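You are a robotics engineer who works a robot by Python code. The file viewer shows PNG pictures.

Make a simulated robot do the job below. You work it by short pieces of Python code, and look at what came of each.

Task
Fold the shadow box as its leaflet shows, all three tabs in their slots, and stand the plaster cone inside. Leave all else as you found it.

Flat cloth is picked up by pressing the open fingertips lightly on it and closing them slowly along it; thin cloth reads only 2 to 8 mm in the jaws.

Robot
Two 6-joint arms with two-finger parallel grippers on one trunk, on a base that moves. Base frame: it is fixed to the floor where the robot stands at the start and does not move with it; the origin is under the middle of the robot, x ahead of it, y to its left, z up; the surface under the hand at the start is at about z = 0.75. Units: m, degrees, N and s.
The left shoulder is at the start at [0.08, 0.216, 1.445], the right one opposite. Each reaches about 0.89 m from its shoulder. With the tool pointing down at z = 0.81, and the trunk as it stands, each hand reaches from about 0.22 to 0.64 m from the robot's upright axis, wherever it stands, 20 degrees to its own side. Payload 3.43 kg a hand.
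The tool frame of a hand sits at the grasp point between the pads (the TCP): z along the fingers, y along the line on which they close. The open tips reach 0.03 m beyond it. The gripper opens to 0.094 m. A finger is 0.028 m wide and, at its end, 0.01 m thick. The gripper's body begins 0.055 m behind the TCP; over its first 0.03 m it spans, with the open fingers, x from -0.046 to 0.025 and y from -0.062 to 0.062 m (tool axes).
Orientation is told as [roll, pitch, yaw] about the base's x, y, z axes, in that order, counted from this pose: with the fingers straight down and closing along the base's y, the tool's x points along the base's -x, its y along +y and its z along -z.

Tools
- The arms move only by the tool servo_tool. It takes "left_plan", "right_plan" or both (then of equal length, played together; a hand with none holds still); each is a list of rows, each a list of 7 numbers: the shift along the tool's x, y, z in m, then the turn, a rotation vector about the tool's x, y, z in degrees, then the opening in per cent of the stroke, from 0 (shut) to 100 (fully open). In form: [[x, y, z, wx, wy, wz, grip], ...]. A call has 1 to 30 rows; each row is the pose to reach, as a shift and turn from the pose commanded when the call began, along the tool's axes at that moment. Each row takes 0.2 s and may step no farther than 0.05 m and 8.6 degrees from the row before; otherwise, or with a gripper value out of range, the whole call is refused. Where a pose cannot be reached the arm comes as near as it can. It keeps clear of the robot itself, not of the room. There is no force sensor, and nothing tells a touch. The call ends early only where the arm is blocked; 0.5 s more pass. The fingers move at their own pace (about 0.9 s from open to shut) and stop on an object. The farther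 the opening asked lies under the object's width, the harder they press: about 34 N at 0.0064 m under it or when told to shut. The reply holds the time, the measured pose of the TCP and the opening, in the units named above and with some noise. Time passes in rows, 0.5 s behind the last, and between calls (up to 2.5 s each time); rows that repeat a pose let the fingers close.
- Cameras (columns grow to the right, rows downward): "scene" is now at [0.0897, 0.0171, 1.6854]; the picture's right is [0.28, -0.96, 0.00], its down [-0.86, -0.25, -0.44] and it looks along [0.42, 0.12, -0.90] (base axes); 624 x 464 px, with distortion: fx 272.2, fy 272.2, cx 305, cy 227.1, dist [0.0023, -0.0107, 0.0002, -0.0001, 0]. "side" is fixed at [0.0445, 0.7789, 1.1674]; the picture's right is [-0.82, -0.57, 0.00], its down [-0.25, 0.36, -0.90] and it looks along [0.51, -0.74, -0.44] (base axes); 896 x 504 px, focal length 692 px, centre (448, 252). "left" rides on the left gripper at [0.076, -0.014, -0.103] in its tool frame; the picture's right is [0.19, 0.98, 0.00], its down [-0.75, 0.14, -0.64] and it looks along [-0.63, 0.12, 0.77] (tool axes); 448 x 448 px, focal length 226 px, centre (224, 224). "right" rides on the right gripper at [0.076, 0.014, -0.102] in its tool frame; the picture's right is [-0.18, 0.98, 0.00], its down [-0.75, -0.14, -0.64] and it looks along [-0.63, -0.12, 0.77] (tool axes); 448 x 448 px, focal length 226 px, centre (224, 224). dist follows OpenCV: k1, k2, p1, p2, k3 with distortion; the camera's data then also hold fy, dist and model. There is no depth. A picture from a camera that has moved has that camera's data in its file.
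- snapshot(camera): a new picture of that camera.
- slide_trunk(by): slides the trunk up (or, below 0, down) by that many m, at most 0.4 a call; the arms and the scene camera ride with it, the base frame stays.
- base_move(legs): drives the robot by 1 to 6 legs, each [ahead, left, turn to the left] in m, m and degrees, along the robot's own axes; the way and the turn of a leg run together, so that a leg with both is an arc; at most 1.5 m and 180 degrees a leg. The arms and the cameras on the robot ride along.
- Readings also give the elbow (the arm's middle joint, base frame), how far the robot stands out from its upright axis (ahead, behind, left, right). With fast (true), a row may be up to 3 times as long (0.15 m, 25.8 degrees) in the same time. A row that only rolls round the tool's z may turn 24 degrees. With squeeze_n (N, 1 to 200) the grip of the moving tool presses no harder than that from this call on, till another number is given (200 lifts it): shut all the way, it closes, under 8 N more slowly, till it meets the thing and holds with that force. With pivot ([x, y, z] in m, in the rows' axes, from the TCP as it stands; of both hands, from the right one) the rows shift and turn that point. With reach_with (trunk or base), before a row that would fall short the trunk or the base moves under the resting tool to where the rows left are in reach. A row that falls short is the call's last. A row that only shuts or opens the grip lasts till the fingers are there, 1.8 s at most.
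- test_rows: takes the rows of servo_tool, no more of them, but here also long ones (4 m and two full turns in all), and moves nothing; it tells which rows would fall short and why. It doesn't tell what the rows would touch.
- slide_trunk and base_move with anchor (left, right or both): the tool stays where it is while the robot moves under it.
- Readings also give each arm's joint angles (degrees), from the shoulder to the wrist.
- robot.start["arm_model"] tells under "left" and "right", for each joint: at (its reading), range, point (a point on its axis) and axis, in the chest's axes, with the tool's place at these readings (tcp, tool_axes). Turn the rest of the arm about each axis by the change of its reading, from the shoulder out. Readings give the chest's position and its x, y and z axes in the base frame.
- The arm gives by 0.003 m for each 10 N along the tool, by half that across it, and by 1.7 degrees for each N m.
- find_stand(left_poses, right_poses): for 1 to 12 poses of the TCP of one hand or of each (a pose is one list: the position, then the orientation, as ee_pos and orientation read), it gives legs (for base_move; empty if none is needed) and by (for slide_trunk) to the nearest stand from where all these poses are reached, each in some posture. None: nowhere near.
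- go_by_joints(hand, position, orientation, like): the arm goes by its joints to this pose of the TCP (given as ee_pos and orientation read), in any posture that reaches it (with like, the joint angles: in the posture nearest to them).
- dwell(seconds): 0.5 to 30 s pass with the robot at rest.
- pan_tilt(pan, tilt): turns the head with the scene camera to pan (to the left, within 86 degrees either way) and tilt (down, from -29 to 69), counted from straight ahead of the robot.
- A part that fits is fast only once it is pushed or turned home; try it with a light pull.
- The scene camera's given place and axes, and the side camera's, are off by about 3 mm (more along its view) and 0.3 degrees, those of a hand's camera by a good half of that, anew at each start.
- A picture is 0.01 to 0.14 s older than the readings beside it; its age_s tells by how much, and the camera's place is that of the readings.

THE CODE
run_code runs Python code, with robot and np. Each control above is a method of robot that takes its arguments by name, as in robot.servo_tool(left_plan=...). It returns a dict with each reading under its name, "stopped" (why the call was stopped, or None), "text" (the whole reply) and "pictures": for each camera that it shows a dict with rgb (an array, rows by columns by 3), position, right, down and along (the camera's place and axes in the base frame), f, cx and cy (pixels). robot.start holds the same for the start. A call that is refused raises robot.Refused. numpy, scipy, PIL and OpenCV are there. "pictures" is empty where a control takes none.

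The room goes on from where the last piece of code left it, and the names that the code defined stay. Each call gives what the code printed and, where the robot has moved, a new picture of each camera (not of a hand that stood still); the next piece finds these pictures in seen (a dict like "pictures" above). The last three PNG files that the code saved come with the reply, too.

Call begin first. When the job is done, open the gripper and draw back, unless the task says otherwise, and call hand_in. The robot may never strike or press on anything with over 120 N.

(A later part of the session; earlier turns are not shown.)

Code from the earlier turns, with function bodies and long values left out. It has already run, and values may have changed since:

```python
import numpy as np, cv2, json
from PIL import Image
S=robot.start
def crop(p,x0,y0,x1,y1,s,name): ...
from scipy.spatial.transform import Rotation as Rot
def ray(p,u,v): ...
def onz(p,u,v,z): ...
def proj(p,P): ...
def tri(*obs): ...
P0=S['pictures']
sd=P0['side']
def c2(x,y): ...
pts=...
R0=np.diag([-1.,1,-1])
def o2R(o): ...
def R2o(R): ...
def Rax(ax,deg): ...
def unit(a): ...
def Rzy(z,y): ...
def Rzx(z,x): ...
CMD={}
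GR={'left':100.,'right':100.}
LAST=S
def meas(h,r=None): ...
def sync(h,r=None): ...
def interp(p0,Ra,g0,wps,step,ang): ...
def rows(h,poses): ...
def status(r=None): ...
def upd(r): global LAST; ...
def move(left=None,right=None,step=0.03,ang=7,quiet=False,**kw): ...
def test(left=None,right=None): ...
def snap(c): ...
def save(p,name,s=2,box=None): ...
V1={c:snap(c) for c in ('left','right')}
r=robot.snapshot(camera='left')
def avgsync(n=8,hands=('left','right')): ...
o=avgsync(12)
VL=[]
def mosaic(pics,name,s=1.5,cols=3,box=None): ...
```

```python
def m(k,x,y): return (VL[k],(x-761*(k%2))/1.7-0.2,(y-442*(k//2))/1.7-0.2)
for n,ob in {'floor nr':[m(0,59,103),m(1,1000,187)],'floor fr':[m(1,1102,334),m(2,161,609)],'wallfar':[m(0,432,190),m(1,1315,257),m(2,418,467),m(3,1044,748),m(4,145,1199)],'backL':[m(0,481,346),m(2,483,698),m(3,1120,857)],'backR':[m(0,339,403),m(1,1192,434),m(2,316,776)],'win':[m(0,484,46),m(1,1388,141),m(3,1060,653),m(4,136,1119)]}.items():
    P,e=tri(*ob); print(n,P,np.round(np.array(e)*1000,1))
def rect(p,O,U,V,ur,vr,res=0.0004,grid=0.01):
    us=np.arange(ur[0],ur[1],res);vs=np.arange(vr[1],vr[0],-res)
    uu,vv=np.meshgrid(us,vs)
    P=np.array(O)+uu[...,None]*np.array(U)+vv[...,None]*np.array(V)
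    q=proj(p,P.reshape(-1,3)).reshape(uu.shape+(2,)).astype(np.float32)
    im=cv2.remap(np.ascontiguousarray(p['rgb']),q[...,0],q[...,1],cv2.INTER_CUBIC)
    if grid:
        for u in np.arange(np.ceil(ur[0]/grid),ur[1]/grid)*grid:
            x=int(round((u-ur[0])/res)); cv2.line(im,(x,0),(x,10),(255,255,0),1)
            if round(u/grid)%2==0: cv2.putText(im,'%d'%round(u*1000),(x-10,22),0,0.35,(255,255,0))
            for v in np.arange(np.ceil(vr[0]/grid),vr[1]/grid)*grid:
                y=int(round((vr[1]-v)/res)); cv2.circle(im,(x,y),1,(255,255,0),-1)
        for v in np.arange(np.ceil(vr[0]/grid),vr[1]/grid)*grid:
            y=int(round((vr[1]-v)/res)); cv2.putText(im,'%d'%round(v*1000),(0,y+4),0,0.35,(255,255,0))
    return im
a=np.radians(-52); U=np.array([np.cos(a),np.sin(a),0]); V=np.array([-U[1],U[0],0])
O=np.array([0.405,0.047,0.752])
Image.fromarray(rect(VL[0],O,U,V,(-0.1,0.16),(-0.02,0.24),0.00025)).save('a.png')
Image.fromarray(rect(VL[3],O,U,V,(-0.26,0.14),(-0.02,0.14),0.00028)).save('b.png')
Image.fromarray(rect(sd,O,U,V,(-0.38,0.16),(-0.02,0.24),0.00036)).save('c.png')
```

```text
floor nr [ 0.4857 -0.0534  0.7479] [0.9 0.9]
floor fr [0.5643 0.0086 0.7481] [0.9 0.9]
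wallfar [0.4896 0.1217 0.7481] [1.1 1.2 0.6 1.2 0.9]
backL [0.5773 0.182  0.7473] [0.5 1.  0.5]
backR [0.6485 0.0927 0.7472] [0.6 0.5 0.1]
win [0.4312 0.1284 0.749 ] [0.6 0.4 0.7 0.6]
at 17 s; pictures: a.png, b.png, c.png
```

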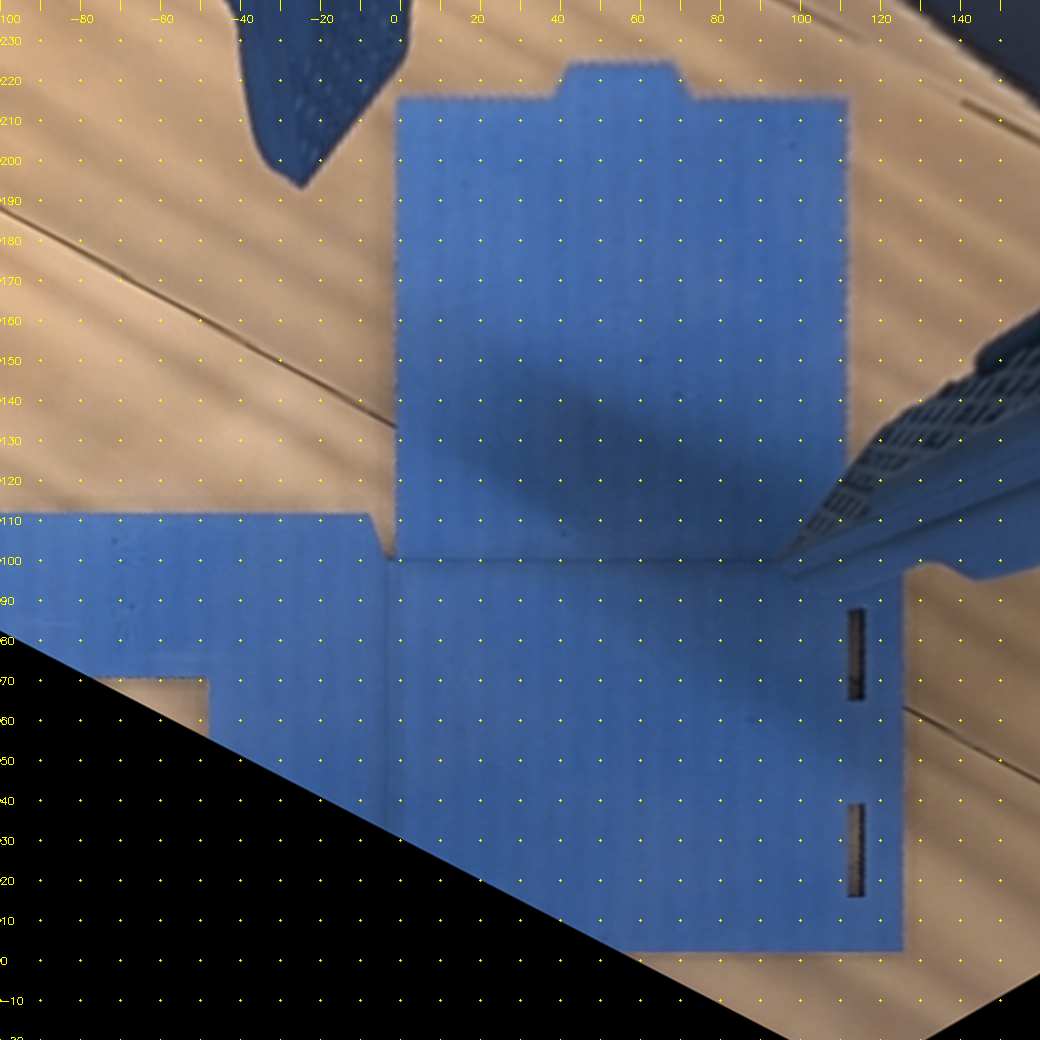

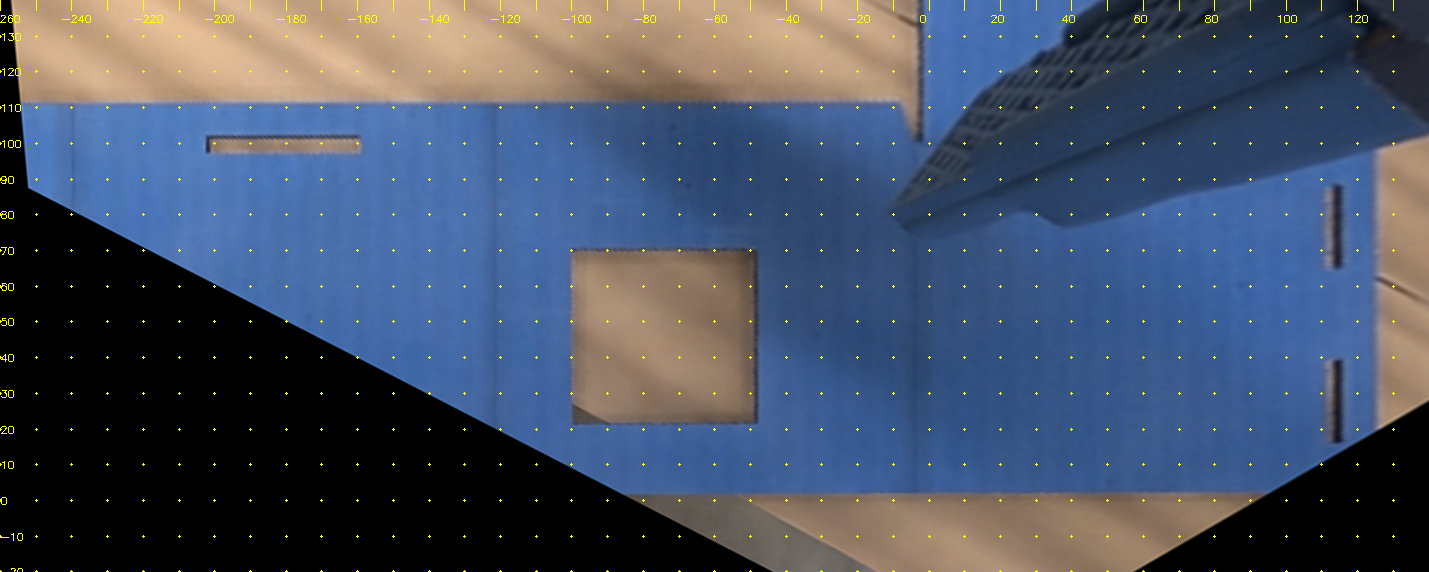

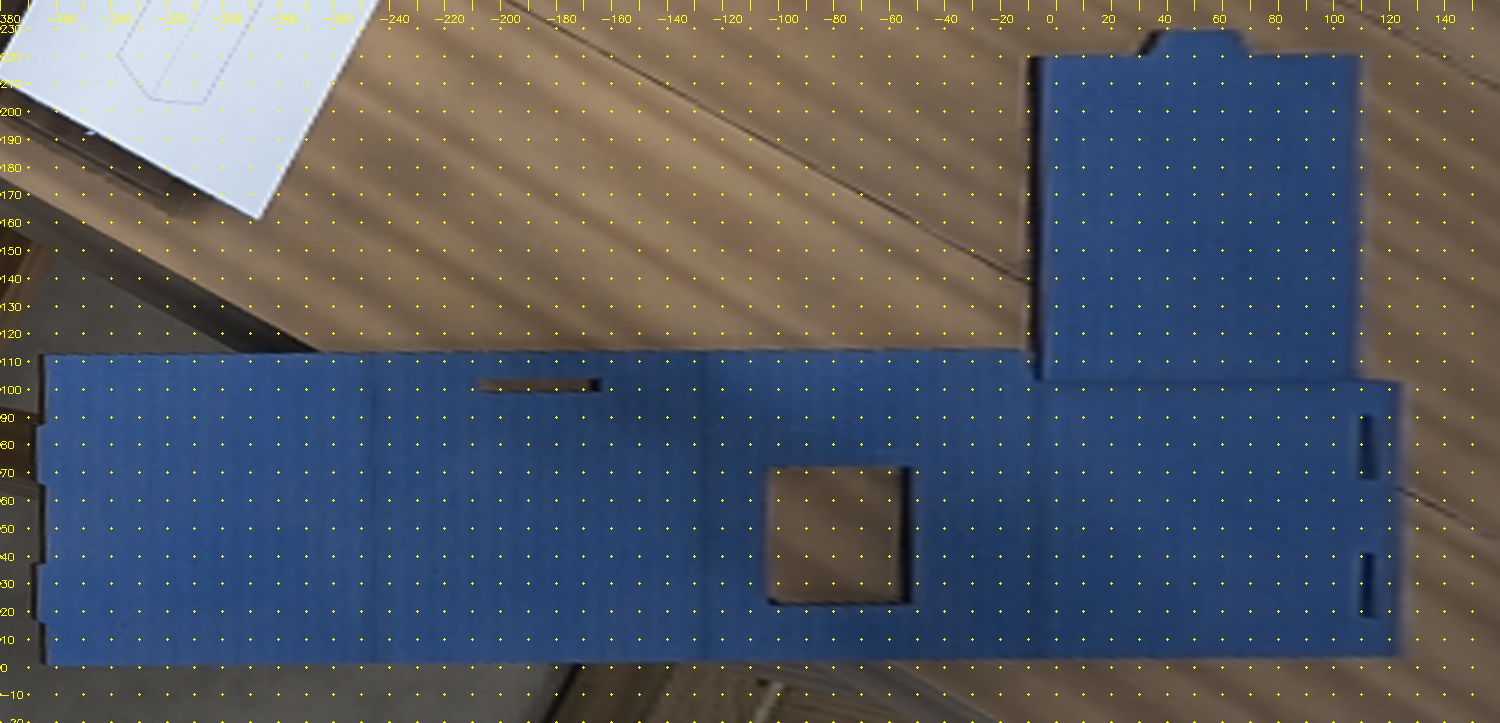

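```python
from scipy.optimize import least_squares
AM=S['arm_model']; JI=[0,1,3,4,5,6]
def fk(h,q,pts=False):
    a=AM[h]; R=np.eye(3); t=np.zeros(3); P=[]
    for j in range(7):
        p=np.array(a['point'][j]); P.append(R@p+t)
        if j==2: continue
        Q=Rax(a['axis'][j],q[j]-a['at'][j]); t=R@(p-Q@p)+t; R=R@Q
    T=np.array(a['tool_axes']).T
    u_,_,v_=np.linalg.svd(T); T=u_@v_
    out=(R@np.array(a['tcp'])+t,R@T)
    return out+(np.array(P),) if pts else out
def ik(h,p,R,q0,chest):
    cp,cR=chest; p=cR.T@(np.array(p)-cp); R=cR.T@R
    def f(x):
        q=np.zeros(7); q[JI]=x; a,b=fk(h,q)
        return np.r_[(a-p)*1000,Rot.from_matrix(b@R.T).as_rotvec()*200,(x-np.array(q0)[JI])*1e-3]
    lo=np.array(AM[h]['range'])[JI]
    s=least_squares(f,np.clip(np.array(q0)[JI],lo[:,0]+.01,lo[:,1]-.01),bounds=(lo[:,0],lo[:,1]))
    q=np.zeros(7); q[JI]=s.x
    return q,float(np.linalg.norm(s.fun[:6]))
def chest(r=None):
    r=r or LAST; return np.array(r['chest position']),np.array(r['chest axes']).T
for h in ('left','right'):
    a,b=fk(h,LAST[h+'_joint angles']); print(a+chest()[0],LAST[h+'_ee_pos'],R2o(b))
zt=0.7455
print('edge',[onz(*m(3,770,487),zt),onz(*m(3,980,490),zt),onz(*m(4,750,1008),zt),onz(*m(4,560,1002),zt),onz(*m(4,10,986),zt)])
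print('right edge',onz(*m(1,820,0),zt),onz(*m(1,925,305),zt),onz(*m(2,0,700),zt),onz(*m(2,85,833),zt))
print('paper',tri(m(4,618,1055),(V1['left'],1070/2.5,116/2.5),(sd,425,409)))
print('cone apex',tri(m(2,712,819),(V1['left'],666/2.5,611/2.5),(P0['left'],499/2.5,623/2.5)))
print('leaflet',onz(sd,174,315,zt),onz(sd,367,194,zt),tri((sd,276,22),(P0['scene'],230+711/5,85+102/5)),tri((sd,25,72),(P0['scene'],230+114/5,85+55/5)))
Image.fromarray(rect(P0['scene'],[0,0,zt],[0,-1,0],[1,0,0],(-0.7,0.6),(0.1,1.0),0.0012,0.05)).save('a.png')
```

```text
[0.3999 0.2722 0.8833] [0.4, 0.2714, 0.8819] [-0.1829 -0.1356  0.0747]
[ 0.5006 -0.2214  0.9529] [0.5008, -0.2206, 0.952] [ 0.1928  0.1865 -0.2499]
edge [array([0.3882, 0.0033, 0.7455]), array([0.3726, 0.0905, 0.7455]), array([0.3132, 0.4512, 0.7455]), array([0.3289, 0.3537, 0.7455]), array([0.3738, 0.0788, 0.7455])]
right edge [ 0.4302 -0.122   0.7455] [ 0.5661 -0.1041  0.7455] [ 0.6312 -0.0928  0.7455] [ 0.7333 -0.0755  0.7455]
paper (array([0.3445, 0.3848, 0.7655]), [0.0010559148452853055, 0.0008783473427215148, 0.0003456970419838319])
cone apex (array([0.5888, 0.2872, 0.8202]), [0.00020169929122143082, 0.0003990983890688823, 0.0003473844634384877])
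leaflet [0.6999 0.3962 0.7455] [ 0.7678 -0.0227  0.7455] (array([0.9152, 0.0087, 1.0142]), [0.005600499121442535, 0.005600499121442727]) (array([0.8462, 0.4256, 1.0152]), [0.004126924280056255, 0.004126924280056188])
at 17 s; pictures: a.png
```

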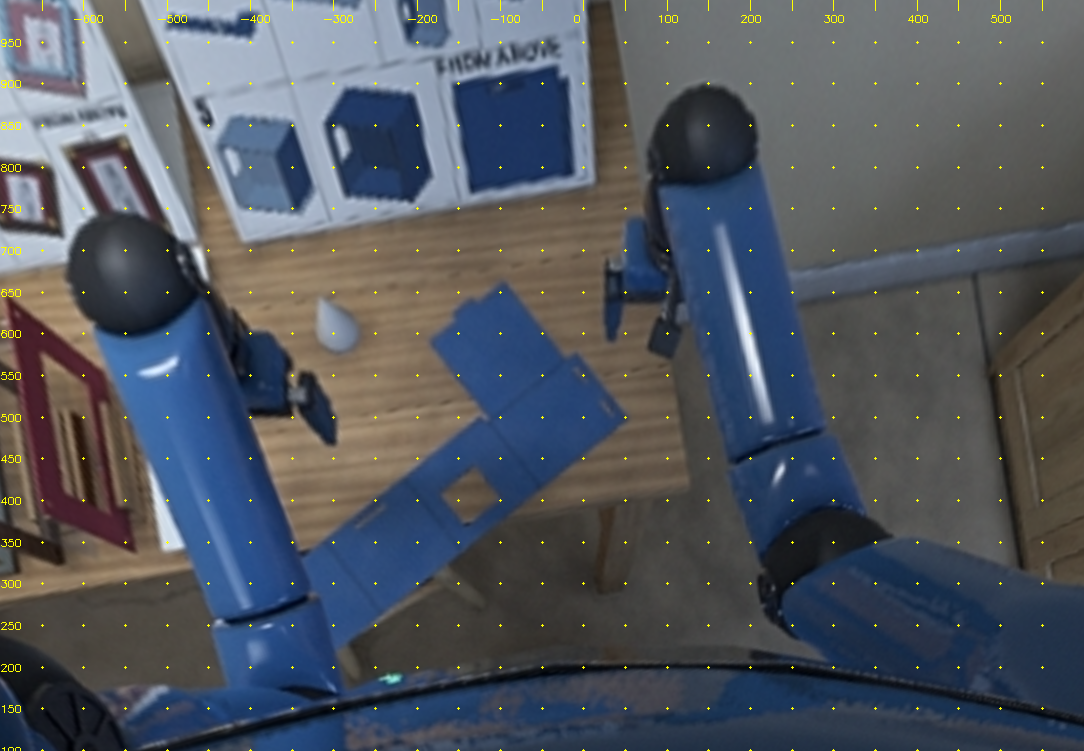

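```python
Z=np.array([0,0,1.])
def hd(deg): a=np.radians(deg); return np.array([np.cos(a),np.sin(a),0])
TU=hd(-80.5);TV=hd(9.5);TC=np.array([0.410,-0.126,0])
def tab(a,b,z): return TC+a*TU+b*TV+z*Z
def totab(P): P=np.array(P)-TC; return np.array([P@TU,P@TV,P[2]])
bU=hd(-51.9);bV=hd(38.1)
bO=np.array([0.4857,-0.0534,0.748])-0.1313*bU
print(bO,totab(bO))
cen=bO+0.062*bU+0.058*bV
move(left=[([0.42,0.32,0.95],o2R([0,0,0]))])
move(right=[([cen[0],cen[1],0.90],o2R([0,0,38.1]),75),([cen[0],cen[1],0.795],None)])
for z in np.arange(0.786,0.7745,-0.001):
    r=move(right=[([cen[0],cen[1],z],None)],quiet=True)
    p,R=meas('right'); print(round(z,4),p,round((p[2]-z)*1000,1),r['right_orientation'])
    if z<0.781 and (p[2]-z)*1000>4.5: break
```

```text
[0.4047 0.0499 0.748 ] [-0.1744  0.0238  0.748 ]
left [0.4186 0.3189 0.9533] [-0.1  0.   0. ] gap 0.0941 err mm [-1.4 -1.1  3.3] deg 0.1 q [17.2, 1.0, 0.0, 109.4, 0.2, -110.3, -17.1]
right [ 0.501  -0.2204  0.9517] [ 0.2  0.3 -0.3] gap 0.0942 err mm [ 1.  -0.4  1.7] deg 0.5 q [0.9, 11.3, 0.0, 96.2, 0.2, -107.7, -0.6]
left [0.4201 0.321  0.9528] [-0.1  0.1  0.1] gap 0.0941 err mm [0.1 1.  2.8] deg 0.2 q [17.1, 1.1, 0.0, 109.3, 0.1, -110.3, -17.1]
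right [0.4883 0.0357 0.7941] [ 0.6  0.2 37.8] gap 0.0709 err mm [-0.3 -1.2 -0.9] deg 0.7 q [-31.4, 25.6, 0.0, 46.2, 0.6, -72.0, -6.6]
0.786 [0.4887 0.0355 0.7858] -0.2 [0.6, 0.1, 37.8]
0.785 [0.4884 0.0355 0.7831] -1.9 [0.6, 0.2, 37.8]
0.784 [0.4884 0.0355 0.7833] -0.7 [0.6, 0.1, 37.8]
0.783 [0.4876 0.0362 0.7832] 0.2 [0.6, 0.2, 37.8]
0.782 [0.4895 0.0349 0.7823] 0.3 [0.1, 0.2, 38.0]
0.781 [0.4895 0.0349 0.7823] 1.3 [0.1, 0.1, 38.0]
0.78 [0.49   0.0351 0.7823] 2.3 [0.0, 0.1, 38.0]
0.779 [0.4892 0.0359 0.7827] 3.7 [0.1, 0.1, 38.0]
0.778 [0.4892 0.0359 0.7827] 4.7 [0.0, 0.1, 38.0]
at 25 s; pictures: scene, right, left, side
```

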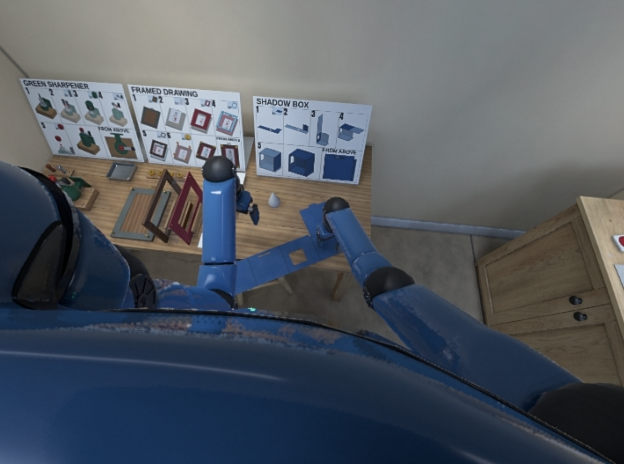

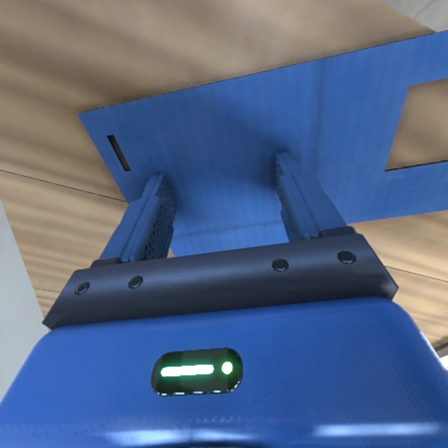

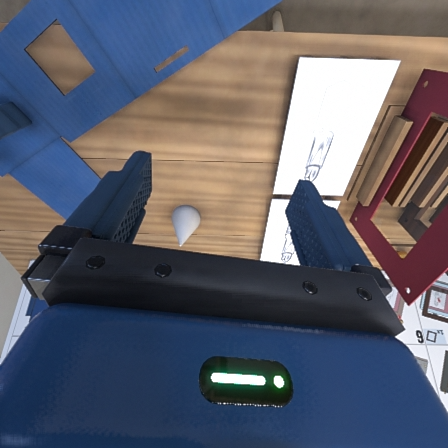

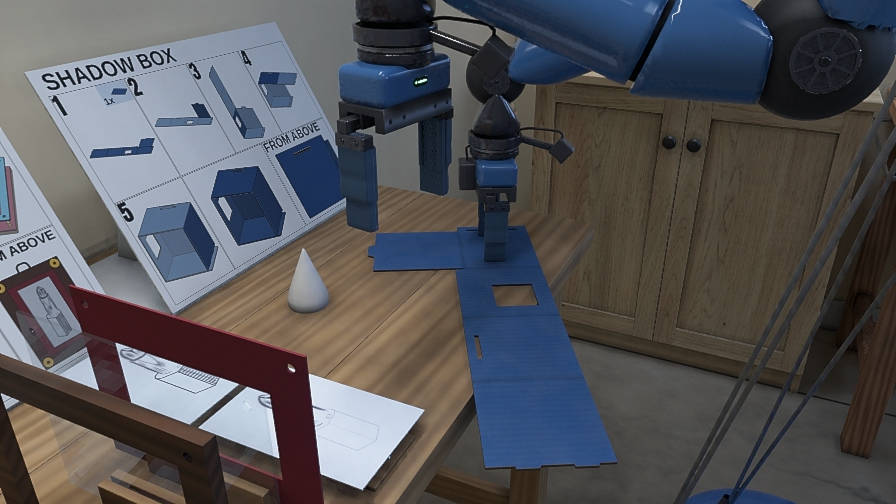

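```python
tO=tab(-0.125,-0.028,0.748)
cen1=tO+0.062*TU+0.058*TV
print(cen,cen1)
def sl(f,z=0.7795):
    c=cen+(cen1-cen)*f; return ([c[0],c[1],z],o2R([0,0,38.1+(9.5-38.1)*f]))
move(right=[sl(0)])
move(right=[sl(0.33)],step=0.005,ang=2)
```

```text
[0.4886 0.0369 0.748 ] [ 0.4292 -0.0589  0.748 ]
left [0.4185 0.3195 0.9547] [0.  0.  0.1] gap 0.0941 err mm [-1.5 -0.5  4.7] deg 0.1 q [17.2, 1.1, 0.0, 109.3, 0.1, -110.3, -17.1]
right [0.4892 0.0359 0.7827] [ 0.1  0.1 38. ] gap 0.0708 err mm [ 0.6 -1.   3.2] deg 0.2 q [-31.6, 27.6, 0.0, 40.6, 0.1, -68.3, -6.5]
left [0.4186 0.3198 0.9547] [-0.1  0.   0.1] gap 0.0941 err mm [-1.4 -0.2  4.7] deg 0.1 q [17.2, 1.1, 0.0, 109.2, 0.1, -110.3, -17.1]
right [0.471  0.0048 0.7831] [-0.1  0.  28.7] gap 0.0709 err mm [ 2.  -0.5  3.6] deg 0.1 q [-29.4, 19.3, 0.0, 53.9, 0.1, -73.3, 0.7]
at 28 s; pictures: scene, right, side
```

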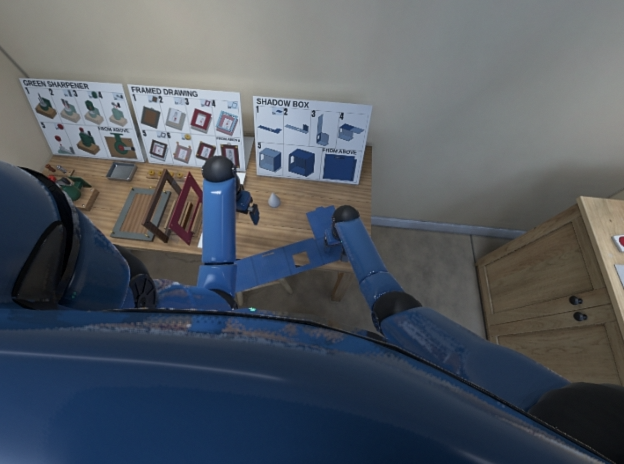

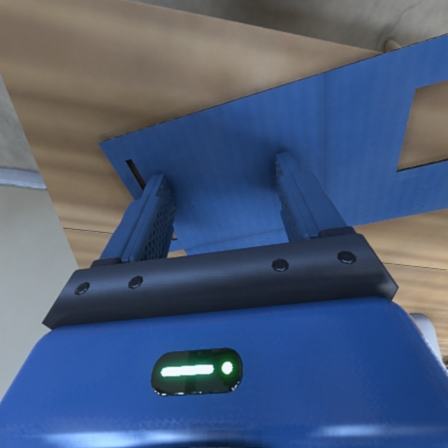

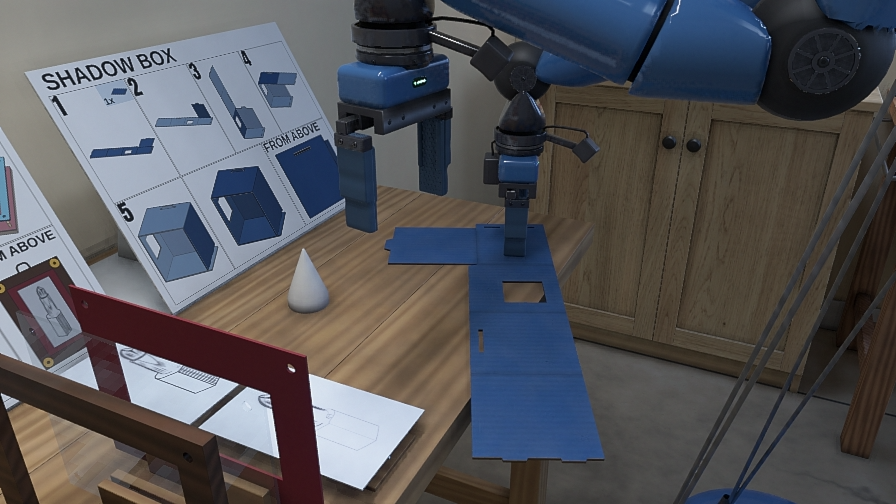

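```python
TH=0.003
def mm(a): return np.array(a,float)/1000
# panels: (s,v) polygons ; s runs away from the parent crease
PAN={'floor':[mm([(0,0),(131.3,0),(131.3,100),(0,100)]),mm([(117.5,14),(122.3,14),(122.3,37.7),(117.5,37.7)]),mm([(117.5,64),(122.3,64),(122.3,87.6),(117.5,87.6)])],
 'back':[mm([(0,2.4),(117.7,2.4),(117.7,42.5),(126.8,46),(126.8,73.5),(117.7,77.5),(117.7,117.5),(0,117.5)])],
 'left':[mm([(0,0),(120,0),(120,112),(4.5,112),(0,100)]),mm([(45,20),(98,20),(98,70),(45,70)])],
 'roof':[mm([(0,0),(120,0),(120,112),(0,112)]),mm([(38,97.4),(82,97.4),(82,102.6),(38,102.6)])],
 'right':[mm([(0,0),(118.3,0),(118.3,15),(121.3,16),(121.3,35.5),(118.3,36.5),(118.3,65),(121.3,66),(121.3,85.5),(118.3,86.5),(118.3,112),(0,112)])]}
def frames(B):
    # B: dict O (mid-plane, crease-1 front corner), R (cols u,v,w), a=[back,a1,a2,a3] deg. frame: origin, s axis, second axis, inner normal
    O=np.array(B['O']);u,v,w=B['R'].T;b,a1,a2,a3=np.radians(B['a'])
    F={'floor':(O,u,v,w),'back':(O+0.1*v,np.cos(b)*v+np.sin(b)*w,u,-np.sin(b)*v+np.cos(b)*w)}
    o=O;t=0
    for n,a in (('left',a1),('roof',a2),('right',a3)):
        t+=a; s=-np.cos(t)*u+np.sin(t)*w; nn=np.sin(t)*u+np.cos(t)*w
        F[n]=(o,s,v,nn); o=o+0.12*s
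    return F
def bp(B,n,s,v,k=0):
    o,a,b,c=frames(B)[n]; return o+s*a+v*b+k*c
def edges(B,cam,names=None):
    F=frames(B);E=[]
    for n in (names or PAN):
        o,a,b,c=F[n]; sg=np.sign((cam-o)@c)
        for poly in PAN[n]:
            P=o+poly[:,:1]*a+poly[:,1:]*b+sg*TH/2*c
            for i in range(len(P)): E.append((n,P[i],P[(i+1)%len(P)]))
    return E
def overlay(p,B,name=None,s=2,box=None,extra=None,col=(255,255,0)):
    h,w=p['rgb'].shape[:2]; box=box or (0,0,w,h)
    im=np.array(Image.fromarray(p['rgb']).crop(box).resize((int((box[2]-box[0])*s),int((box[3]-box[1])*s)),Image.LANCZOS))
    if B is not None:
      for n,a,b in edges(B,p['position']):
        L=np.linalg.norm(b-a); P=a+(b-a)*np.linspace(0,1,max(2,int(L/0.003)))[:,None]
        P=P[(P-p['position'])@p['along']>0.01]
        if len(P)==0: continue
        for x,y in (proj(p,P)+PIXOFF-np.array(box[:2])+0.5)*s-0.5:
            if -5<x<5000 and -5<y<5000: cv2.circle(im,(int(round(x)),int(round(y))),1,col,-1)
    if extra is not None:
        for x,y in (proj(p,extra)+PIXOFF-np.array(box[:2])+0.5)*s-0.5: cv2.circle(im,(int(round(x)),int(round(y))),3,(255,0,0),-1)
    if name: Image.fromarray(im).save(name)
    return im
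PIXOFF=np.zeros(2)
def mkB(O,yaw,a=(0,0,0,0)): return {'O':np.array(O,float),'R':Rax(Z,yaw),'a':np.array(a,float)}
def flatpose(p,ob):
    # ob: list of ((u,v) mm on flat blank, pixel)
    A=np.array([o[0] for o in ob])/1000; Bq=np.array([onz(p,*o[1],0.7527)[:2] for o in ob])
    def f(x): return ((A@Rax(Z,x[2])[:2,:2].T+x[:2])-Bq).ravel()*1000
    s=least_squares(f,[0.4,0,-60]); print(s.x,np.round(s.fun,1)); return mkB([s.x[0],s.x[1],0.7512],s.x[2])
pr=seen['right']
B=flatpose(pr,[((131.3,0),(98,143)),((-45,20),(415,89)),((-45,70),(397,171))])
overlay(pr,B,'a.png',2.5); overlay(seen['side'],B,'b.png',3,(340,190,660,490))
print(totab(B['O']))
```

```text
[  0.3928   0.0316 -56.1738] [ 0.7 -2.  -1.4  0.4  0.7  1.6]
[-0.1582  0.009   0.7512]
at 28 s; pictures: a.png, b.png
```

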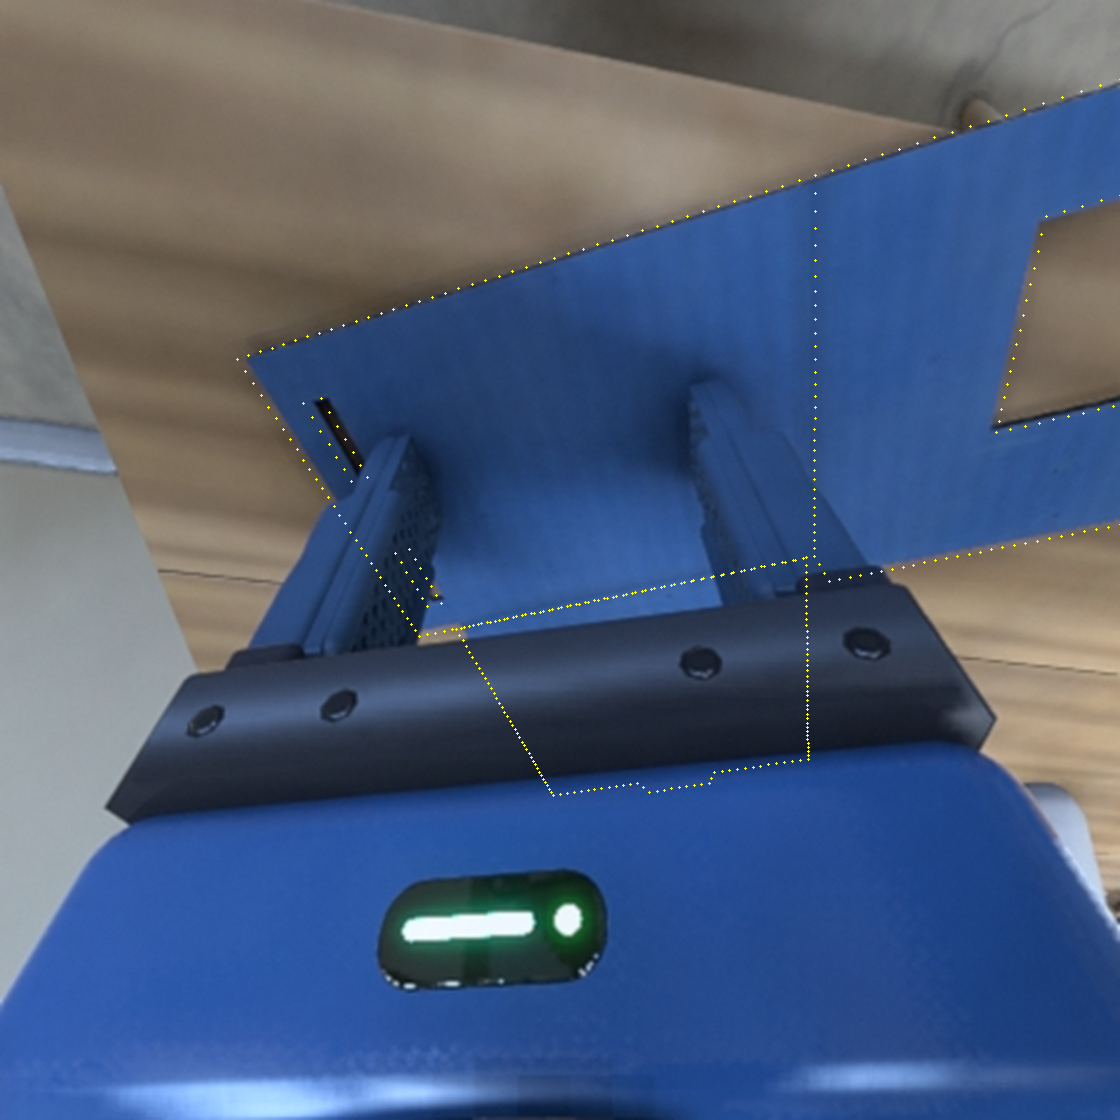

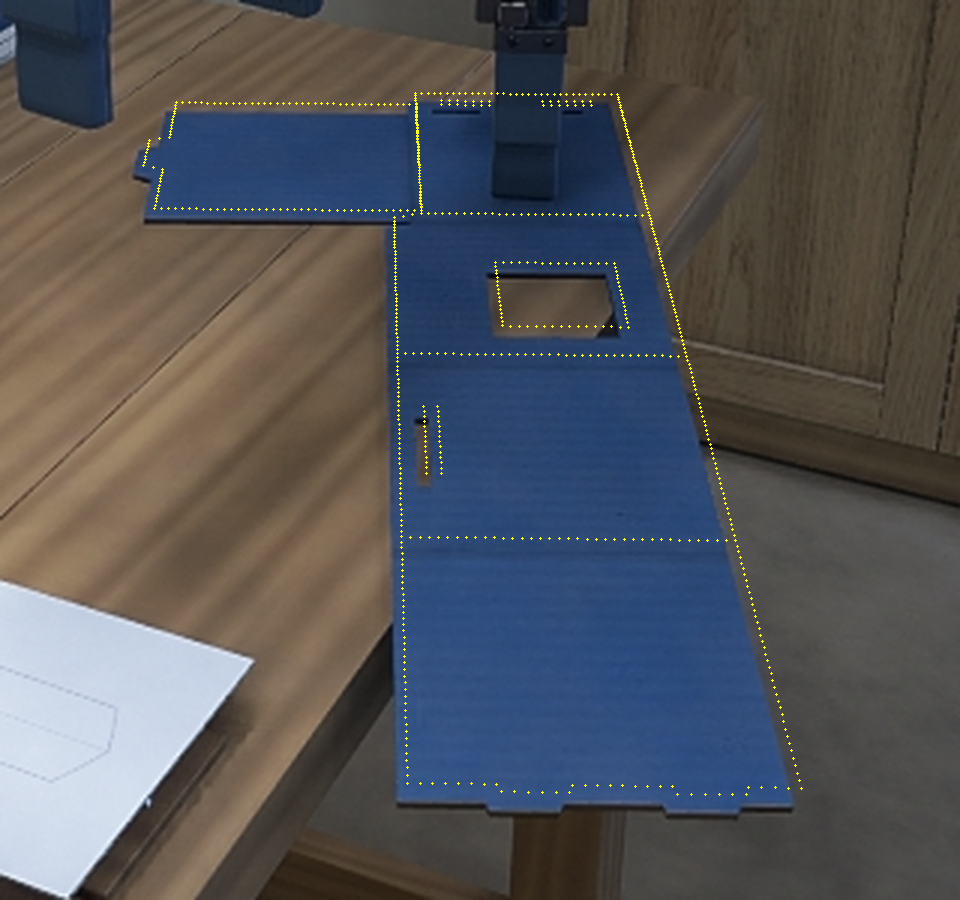

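```python
print(LAST['chest position'],LAST['chest axes'])
p=CMD['right'][0]
cen=bp(B,'floor',0.062,0.062); yaw0=-56.2+90
move(right=[([p[0],p[1],0.795],None)],quiet=True)
move(right=[([cen[0],cen[1],0.795],o2R([0,0,yaw0]),85)])
print(LAST['chest position'],LAST['chest axes'])
cen1=tO+0.062*TU+0.062*TV
def sl(f,z=0.777):
    c=cen+(cen1-cen)*f; return ([c[0],c[1],z],o2R([0,0,yaw0+(9.5-yaw0)*f]))
move(right=[sl(0)],step=0.005)
print(LAST['chest position'],LAST['chest axes'])
pa=snap('right')
move(right=[sl(0.45)],step=0.003,ang=1)
print(LAST['chest position'],LAST['chest axes'])
mosaic([pa,snap('right')],'a.png',1.7,2,(0,0,448,280))
```

```text
[-0.0021, 0.0006, 1.4454] [[1.0, 0.0001, 0.0006], [-0.0001, 1.0, -0.0003], [-0.0006, 0.0003, 1.0]]
left [0.4188 0.3205 0.9536] [-0.1  0.   0. ] gap 0.0941 err mm [-1.2  0.5  3.6] deg 0.1 q [17.2, 1.1, 0.0, 109.3, 0.1, -110.3, -17.1]
right [0.4798 0.0122 0.7952] [ 0.1  0.4 33.9] gap 0.08 err mm [ 1.  -2.4  0.2] deg 0.4 q [-29.8, 21.0, 0.0, 53.9, 0.1, -75.3, -4.2]
[-0.001, 0.0007, 1.4449] [[1.0, 0.0, 0.0], [0.0, 1.0, 0.0], [0.0, 0.0, 1.0]]
left [0.4171 0.32   0.9532] [ 0.  -0.3 -0.1] gap 0.0941 err mm [-2.9  0.   3.2] deg 0.3 q [17.2, 1.0, 0.0, 109.2, 0.1, -110.2, -17.1]
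right [0.4788 0.0143 0.7837] [ 0.   0.2 33.9] gap 0.0799 err mm [-0.  -0.3  6.7] deg 0.2 q [-29.9, 22.8, 0.0, 48.3, 0.0, -71.3, -4.0]
[-0.002, -0.0011, 1.4444] [[1.0, -0.0002, 0.002], [0.0002, 1.0, 0.0004], [-0.002, -0.0004, 1.0]]
left [0.4192 0.321  0.9526] [-0.1 -0.2 -0.1] gap 0.0941 err mm [-0.8  1.   2.6] deg 0.2 q [17.2, 1.1, 0.0, 109.3, 0.1, -110.3, -17.1]
right [ 0.4622 -0.017   0.7831] [ 0.  -0.1 23.1] gap 0.08 err mm [3.9 1.2 6.1] deg 0.3 q [-27.4, 15.7, 0.0, 59.4, 0.0, -75.0, 4.3]
[-0.0019, 0.0013, 1.4447] [[1.0, 0.0, 0.0004], [0.0, 1.0, -0.0004], [-0.0004, 0.0004, 1.0]]
at 33 s; pictures: scene, right, side, a.png
```

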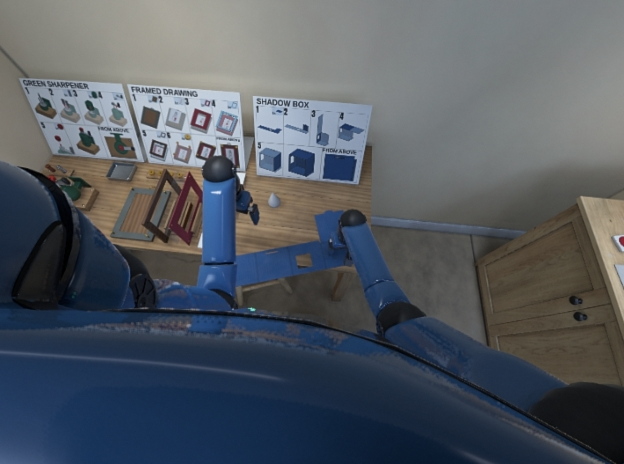

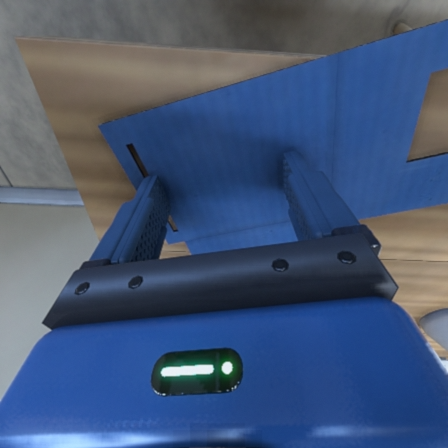

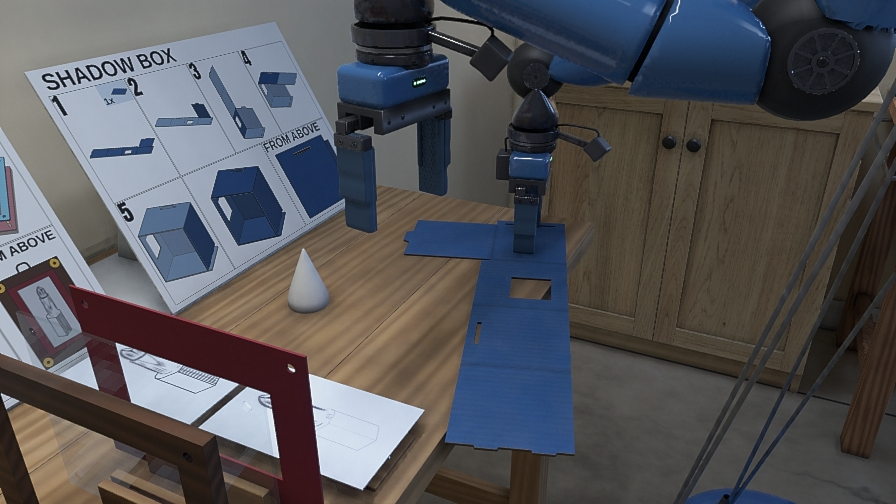

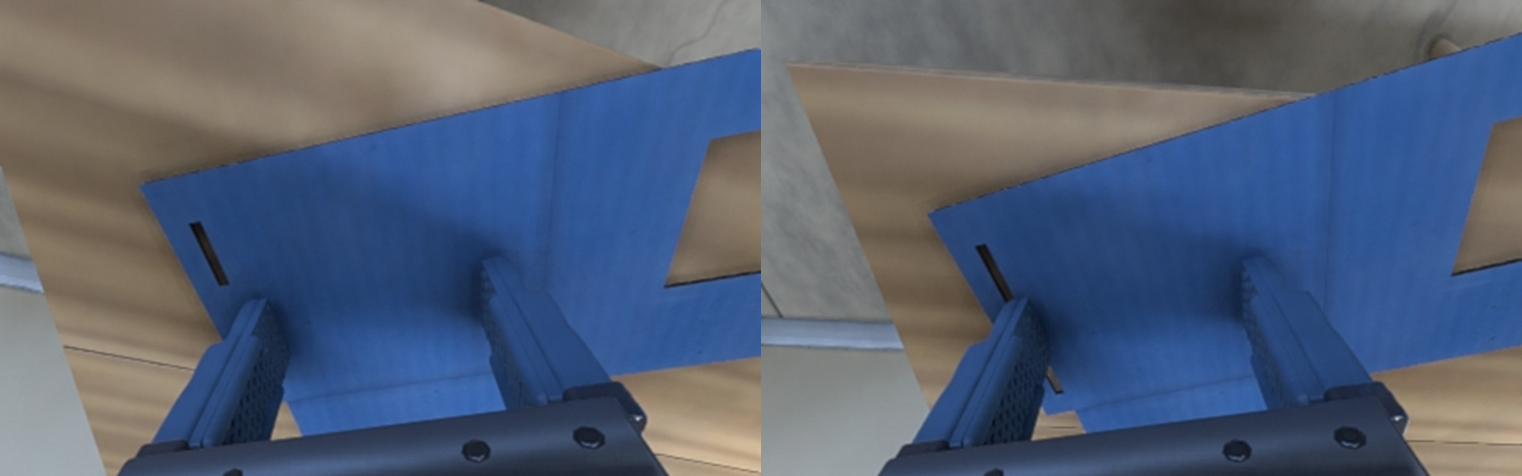

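```python
from scipy.ndimage import map_coordinates, gaussian_filter, gaussian_filter1d
def inpoly(P,poly):
    x,y=P[:,0],P[:,1];ins=np.zeros(len(P),bool)
    for i in range(len(poly)):
        x1,y1=poly[i];x2,y2=poly[(i+1)%len(poly)]
        if y1==y2: continue
        ins^=((y1>y)!=(y2>y))&(x<(x2-x1)*(y-y1)/(y2-y1)+x1)
    return ins
def hidden(B,cam,P,skip):
    hid=np.zeros(len(P),bool)
    for n,(o,a,b,c) in frames(B).items():
        if n==skip: continue
        d=P-cam; den=d@c; den[np.abs(den)<1e-9]=1e-9
        t=((o-cam)@c)/den; X=cam+d*t[:,None]-o; L=np.stack([X@a,X@b],1)
        ins=inpoly(L,PAN[n][0])
        for hpoly in PAN[n][1:]: ins&=~inpoly(L,hpoly)
        hid|=ins&(t>0)&(t<0.985)
    return hid
def blue(p):
    if '_b' not in p:
        I=p['rgb'].astype(float); p['_b']=(I[...,2]-I[...,0]); p['_l']=I.mean(2)
    return p['_b']
def samples(B,p,ds=0.004):
    out=[];cam=p['position'];F=frames(B)
    for n in PAN:
        o,a,b,c=F[n]; sg=np.sign((cam-o)@c)
        for k,poly in enumerate(PAN[n]):
            for i in range(len(poly)):
                A=poly[i];C=poly[(i+1)%len(poly)];L=np.linalg.norm(C-A)
                if L<0.006: continue
                N=max(1,int(L/ds)); ts=(np.arange(N)+0.5)/N; Lc=A+(C-A)*ts[:,None]
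                d=(C-A)/L; nr=np.array([d[1],-d[0]])
                mid=(A+C)/2+nr*0.0005
                if inpoly(mid[None],poly)[0]!=(k>0): nr=-nr   # nr points off the card
                W=o+Lc[:,:1]*a+Lc[:,1:]*b+sg*TH/2*c
                ok=~hidden(B,cam,W,n)&((W-cam)@p['along']>0.03)
                for l in Lc[ok]: out.append((n,l[0],l[1],sg*TH/2,d,nr))
    return out
def spts(B,sm):
    F=frames(B); return np.array([F[s[0]][0]+s[1]*F[s[0]][1]+s[2]*F[s[0]][2]+s[3]*F[s[0]][3] for s in sm])
def matches(B,p,rng,thr=12,mask=None):
    sm=samples(B,p); 
    if not sm: return [],None,None
    F=frames(B); W=spts(B,sm)
    D=np.array([s[4][0]*F[s[0]][1]+s[4][1]*F[s[0]][2] for s in sm]); Nn=np.array([s[5][0]*F[s[0]][1]+s[5][1]*F[s[0]][2] for s in sm])
    q=proj(p,W); t=proj(p,W+D*0.001)-q; t/=np.linalg.norm(t,axis=1)[:,None]+1e-12
    nr=np.stack([t[:,1],-t[:,0]],1); nr*=np.sign(((proj(p,W+Nn*0.001)-q)*nr).sum(1))[:,None]
    bl=blue(p);h,w=bl.shape
    ks=np.arange(-rng-1.5,rng+1.51,0.25); prof=0
    for e in (-1,0,1):
        X=q[:,None,:]+ks[None,:,None]*nr[:,None,:]+e*t[:,None,:]
        prof=prof+map_coordinates(bl,[X[...,1],X[...,0]],order=1,mode='nearest')/3
    g=-gaussian_filter1d(prof,2.5,axis=1,order=1)*4
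    g2=g[:,6:-6]; j=g2.argmax(1); gm=g2.max(1); off=ks[6:-6][j]
    ok=(gm>thr)&(j>0)&(j<g2.shape[1]-1)&(q[:,0]>2)&(q[:,0]<w-3)&(q[:,1]>2)&(q[:,1]<h-3)
    if mask is not None:
        qi=np.clip(np.round(q).astype(int),0,[w-1,h-1]); ok&=mask[qi[:,1],qi[:,0]]
    return [s for s,o in zip(sm,ok) if o],(q+off[:,None]*nr)[ok],nr[ok]
def appl(B,x):
    c=bp(B,'floor',0.06,0.05); Q=Rot.from_rotvec(np.radians(x[3:6])).as_matrix()
    return {'O':c+Q@(B['O']-c)+x[:3]/1000,'R':Q@B['R'],'a':B['a']+x[6:10]}
def fit(B,pics,sig,rngs=(8,5,3,2),thr=8,verbose=True,masks=None):
    # sig: prior sd for x,y,z mm, rx,ry,rz deg, 4 angles (0 = fixed)
    sig=np.array(sig,float); fr=np.where(sig>0)[0]; x=np.zeros(10)
    for rng in rngs:
        Bc=appl(B,x); M=[(p,)+matches(Bc,p,rng,thr,masks[i] if masks else None) for i,p in enumerate(pics)]; M=[m_ for m_ in M if len(m_[1])]
        def f(y):
            xx=np.zeros(10);xx[fr]=y;Bc=appl(B,xx)
            return np.concatenate([((proj(p,spts(Bc,sm))-q)*nr).sum(1) for p,sm,q,nr in M]+[y/sig[fr]*0.5])
        s=least_squares(f,x[fr],loss='cauchy',f_scale=max(0.4,rng/5)); x[fr]=s.x
    Bn=appl(B,x)
    if verbose:
        r=s.fun[:-len(fr)]; cnt={}
        for m_ in M:
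            for s_ in m_[1]: cnt[s_[0]]=cnt.get(s_[0],0)+1
        sdv=np.zeros(10); sdv[fr]=np.sqrt(np.diag(np.linalg.pinv(s.jac.T@s.jac)))*0.5
        print('fit dx',np.round(x,2),'sd',np.round(sdv,2),'med',round(float(np.median(np.abs(r))),2),cnt); showB(Bn)
    return Bn
def showB(B): print('  O(table)',totab(B['O']),'rpy',np.round(Rot.from_matrix(B['R']).as_euler('xyz',degrees=True),2),'ang',np.round(B['a'],2))
pr=seen['right']
B=flatpose(pr,[((131.3,0),(99,125)),((-45,20),(431,72)),((-45,70),(406,162))])
B=fit(B,[pr],[20,20,5,0,0,5,0,0,0,0])
Bs=fit(B,[seen['side']],[20,20,5,0,0,5,0,3,3,3])
overlay(pr,B,'a.png',2.5); overlay(seen['side'],Bs,'b.png',3,(340,190,660,490))
```

```text
[  0.3806   0.0213 -62.8708] [ 0.7 -3.2 -1.1  1.   0.4  2.1]
fit dx [ 0.76  1.11 -3.53  0.    0.   -0.09  0.    0.    0.    0.  ] sd [0.06 0.11 0.15 0.   0.   0.04 0.   0.   0.   0.  ] med 0.18 {'floor': 68, 'back': 5, 'left': 44}
  O(table) [-0.1512 -0.0037  0.7477] rpy [  0.     0.   -62.96] ang [0. 0. 0. 0.]
fit dx [-1.46  5.6   1.96  0.    0.    0.29  0.    0.21 -0.52  1.16] sd [0.3  0.54 0.29 0.   0.   0.02 0.   0.15 0.5  0.85] med 0.01 {'floor': 52, 'back': 86, 'left': 109, 'roof': 82, 'right': 82}
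  O(table) [-0.1566 -0.0045  0.7496] rpy [  0.     0.   -62.68] ang [ 0.    0.21 -0.52  1.16]
at 33 s; pictures: a.png, b.png
```

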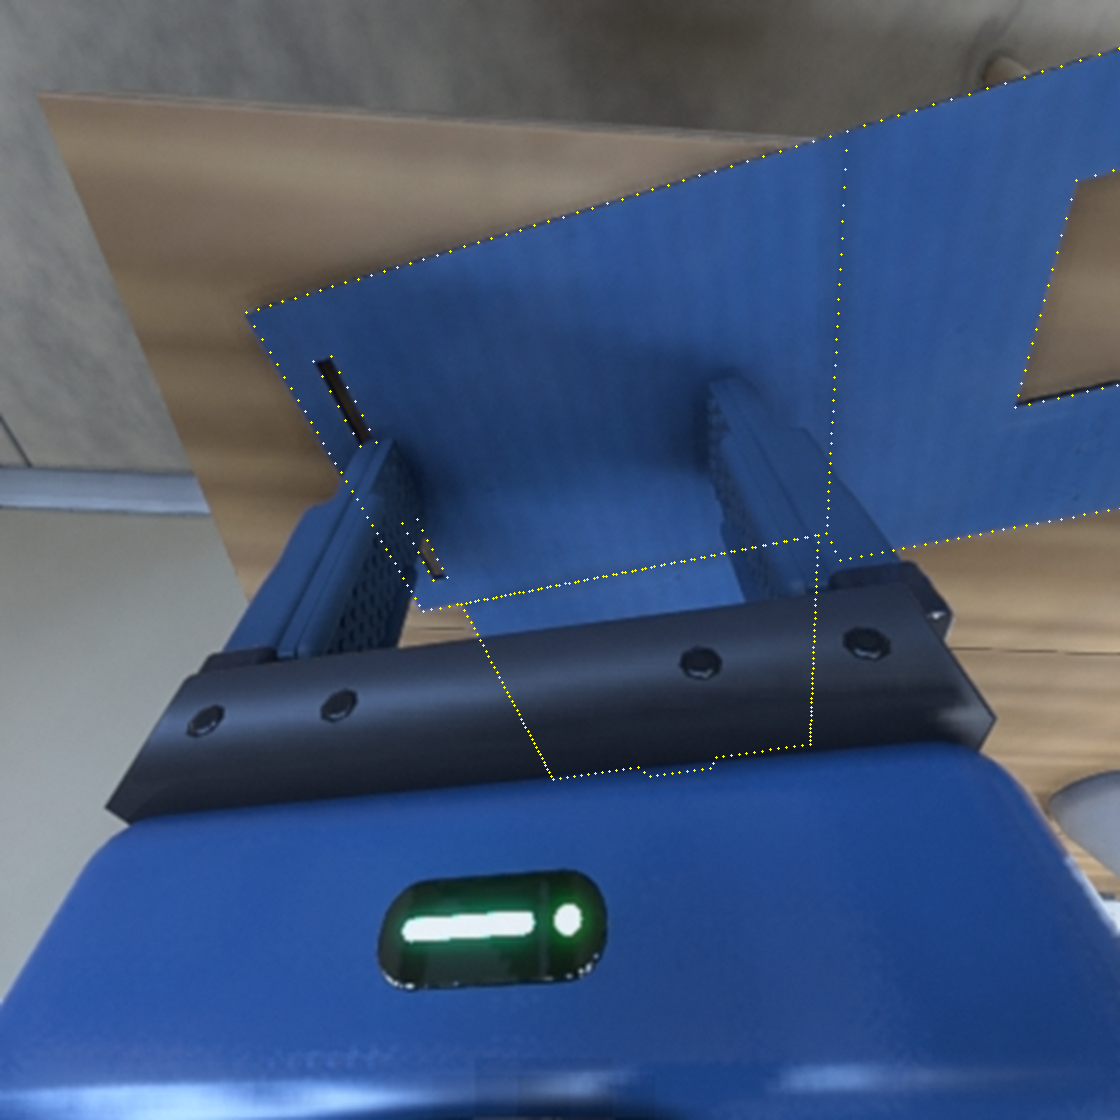

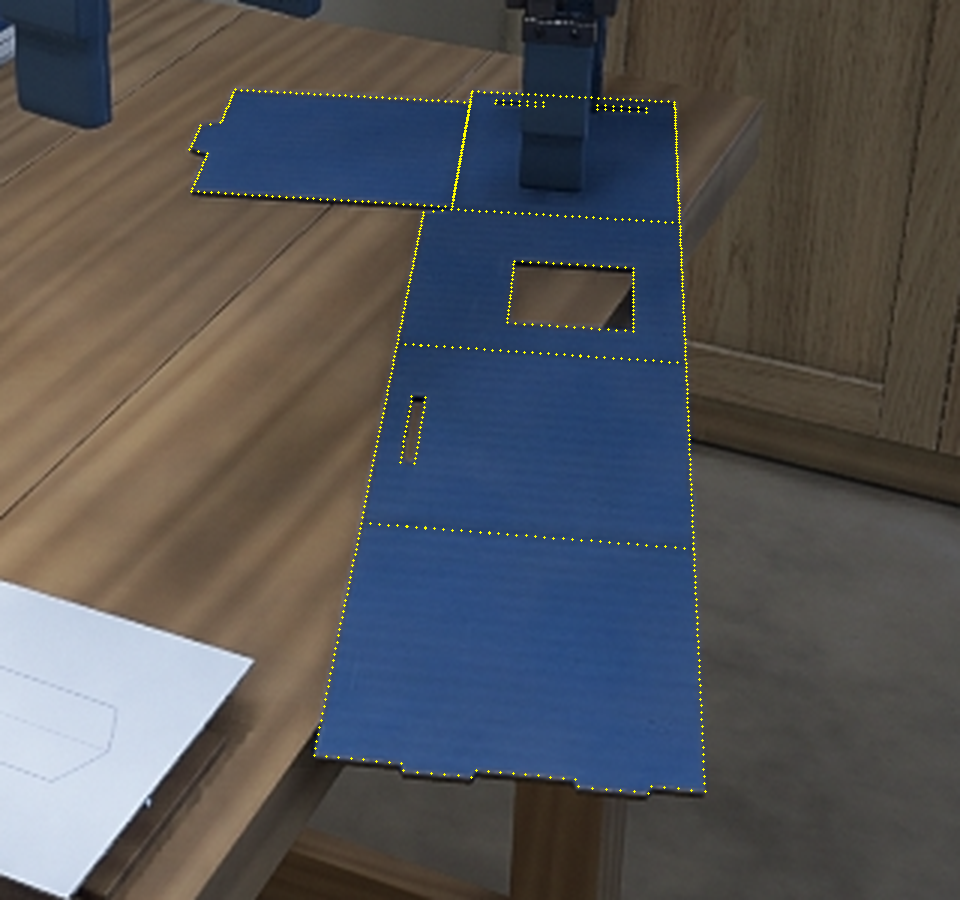

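```python
def yawB(B): return np.degrees(np.arctan2(B['R'][1,0],B['R'][0,0]))
def drag(B,a,b,dyaw,uv=(0.055,0.062),g=80):
    p=CMD['right'][0]; c=bp(B,'floor',*uv); y0=yawB(B)+90
    move(right=[([p[0],p[1],0.795],None)],quiet=True)
    move(right=[([c[0],c[1],0.795],o2R([0,0,y0]),g)],quiet=True)
    move(right=[([c[0],c[1],0.7785],None)],step=0.005,quiet=True)
    c1=c+a*TU+b*TV
    move(right=[([c1[0],c1[1],0.7785],o2R([0,0,y0+dyaw]))],step=0.003,ang=1,quiet=True)
    pr=snap('right'); ps=snap('side'); best=None
    for f in (0.5,0.65,0.8,0.95):
        yy=y0-90+dyaw*f; cc=c+(c1-c)*f
        Bg=mkB(cc-uv[0]*hd(yy)-uv[1]*hd(yy+90),yy)
        Bf=fit(Bg,[pr],[20,20,2,0,0,5,0,0,0,0],rngs=(14,8,4,2),verbose=False); n=len(matches(Bf,pr,1.5)[0])
        if best is None or n>best[0]: best=(n,Bf)
    print(best[0]); showB(best[1]); print('tail',totab(bp(best[1],'right',0.121,0.112)))
    return best[1],pr
B,pr=drag(B,0.040,-0.005,-3)
overlay(pr,B,'a.png',2)
```

```text
106
  O(table) [-0.1339 -0.0078  0.7483] rpy [  0.     0.   -64.43] ang [0. 0. 0. 0.]
tail [-0.5118 -0.0001  0.7483]
at 39 s; pictures: scene, right, side, a.png
```

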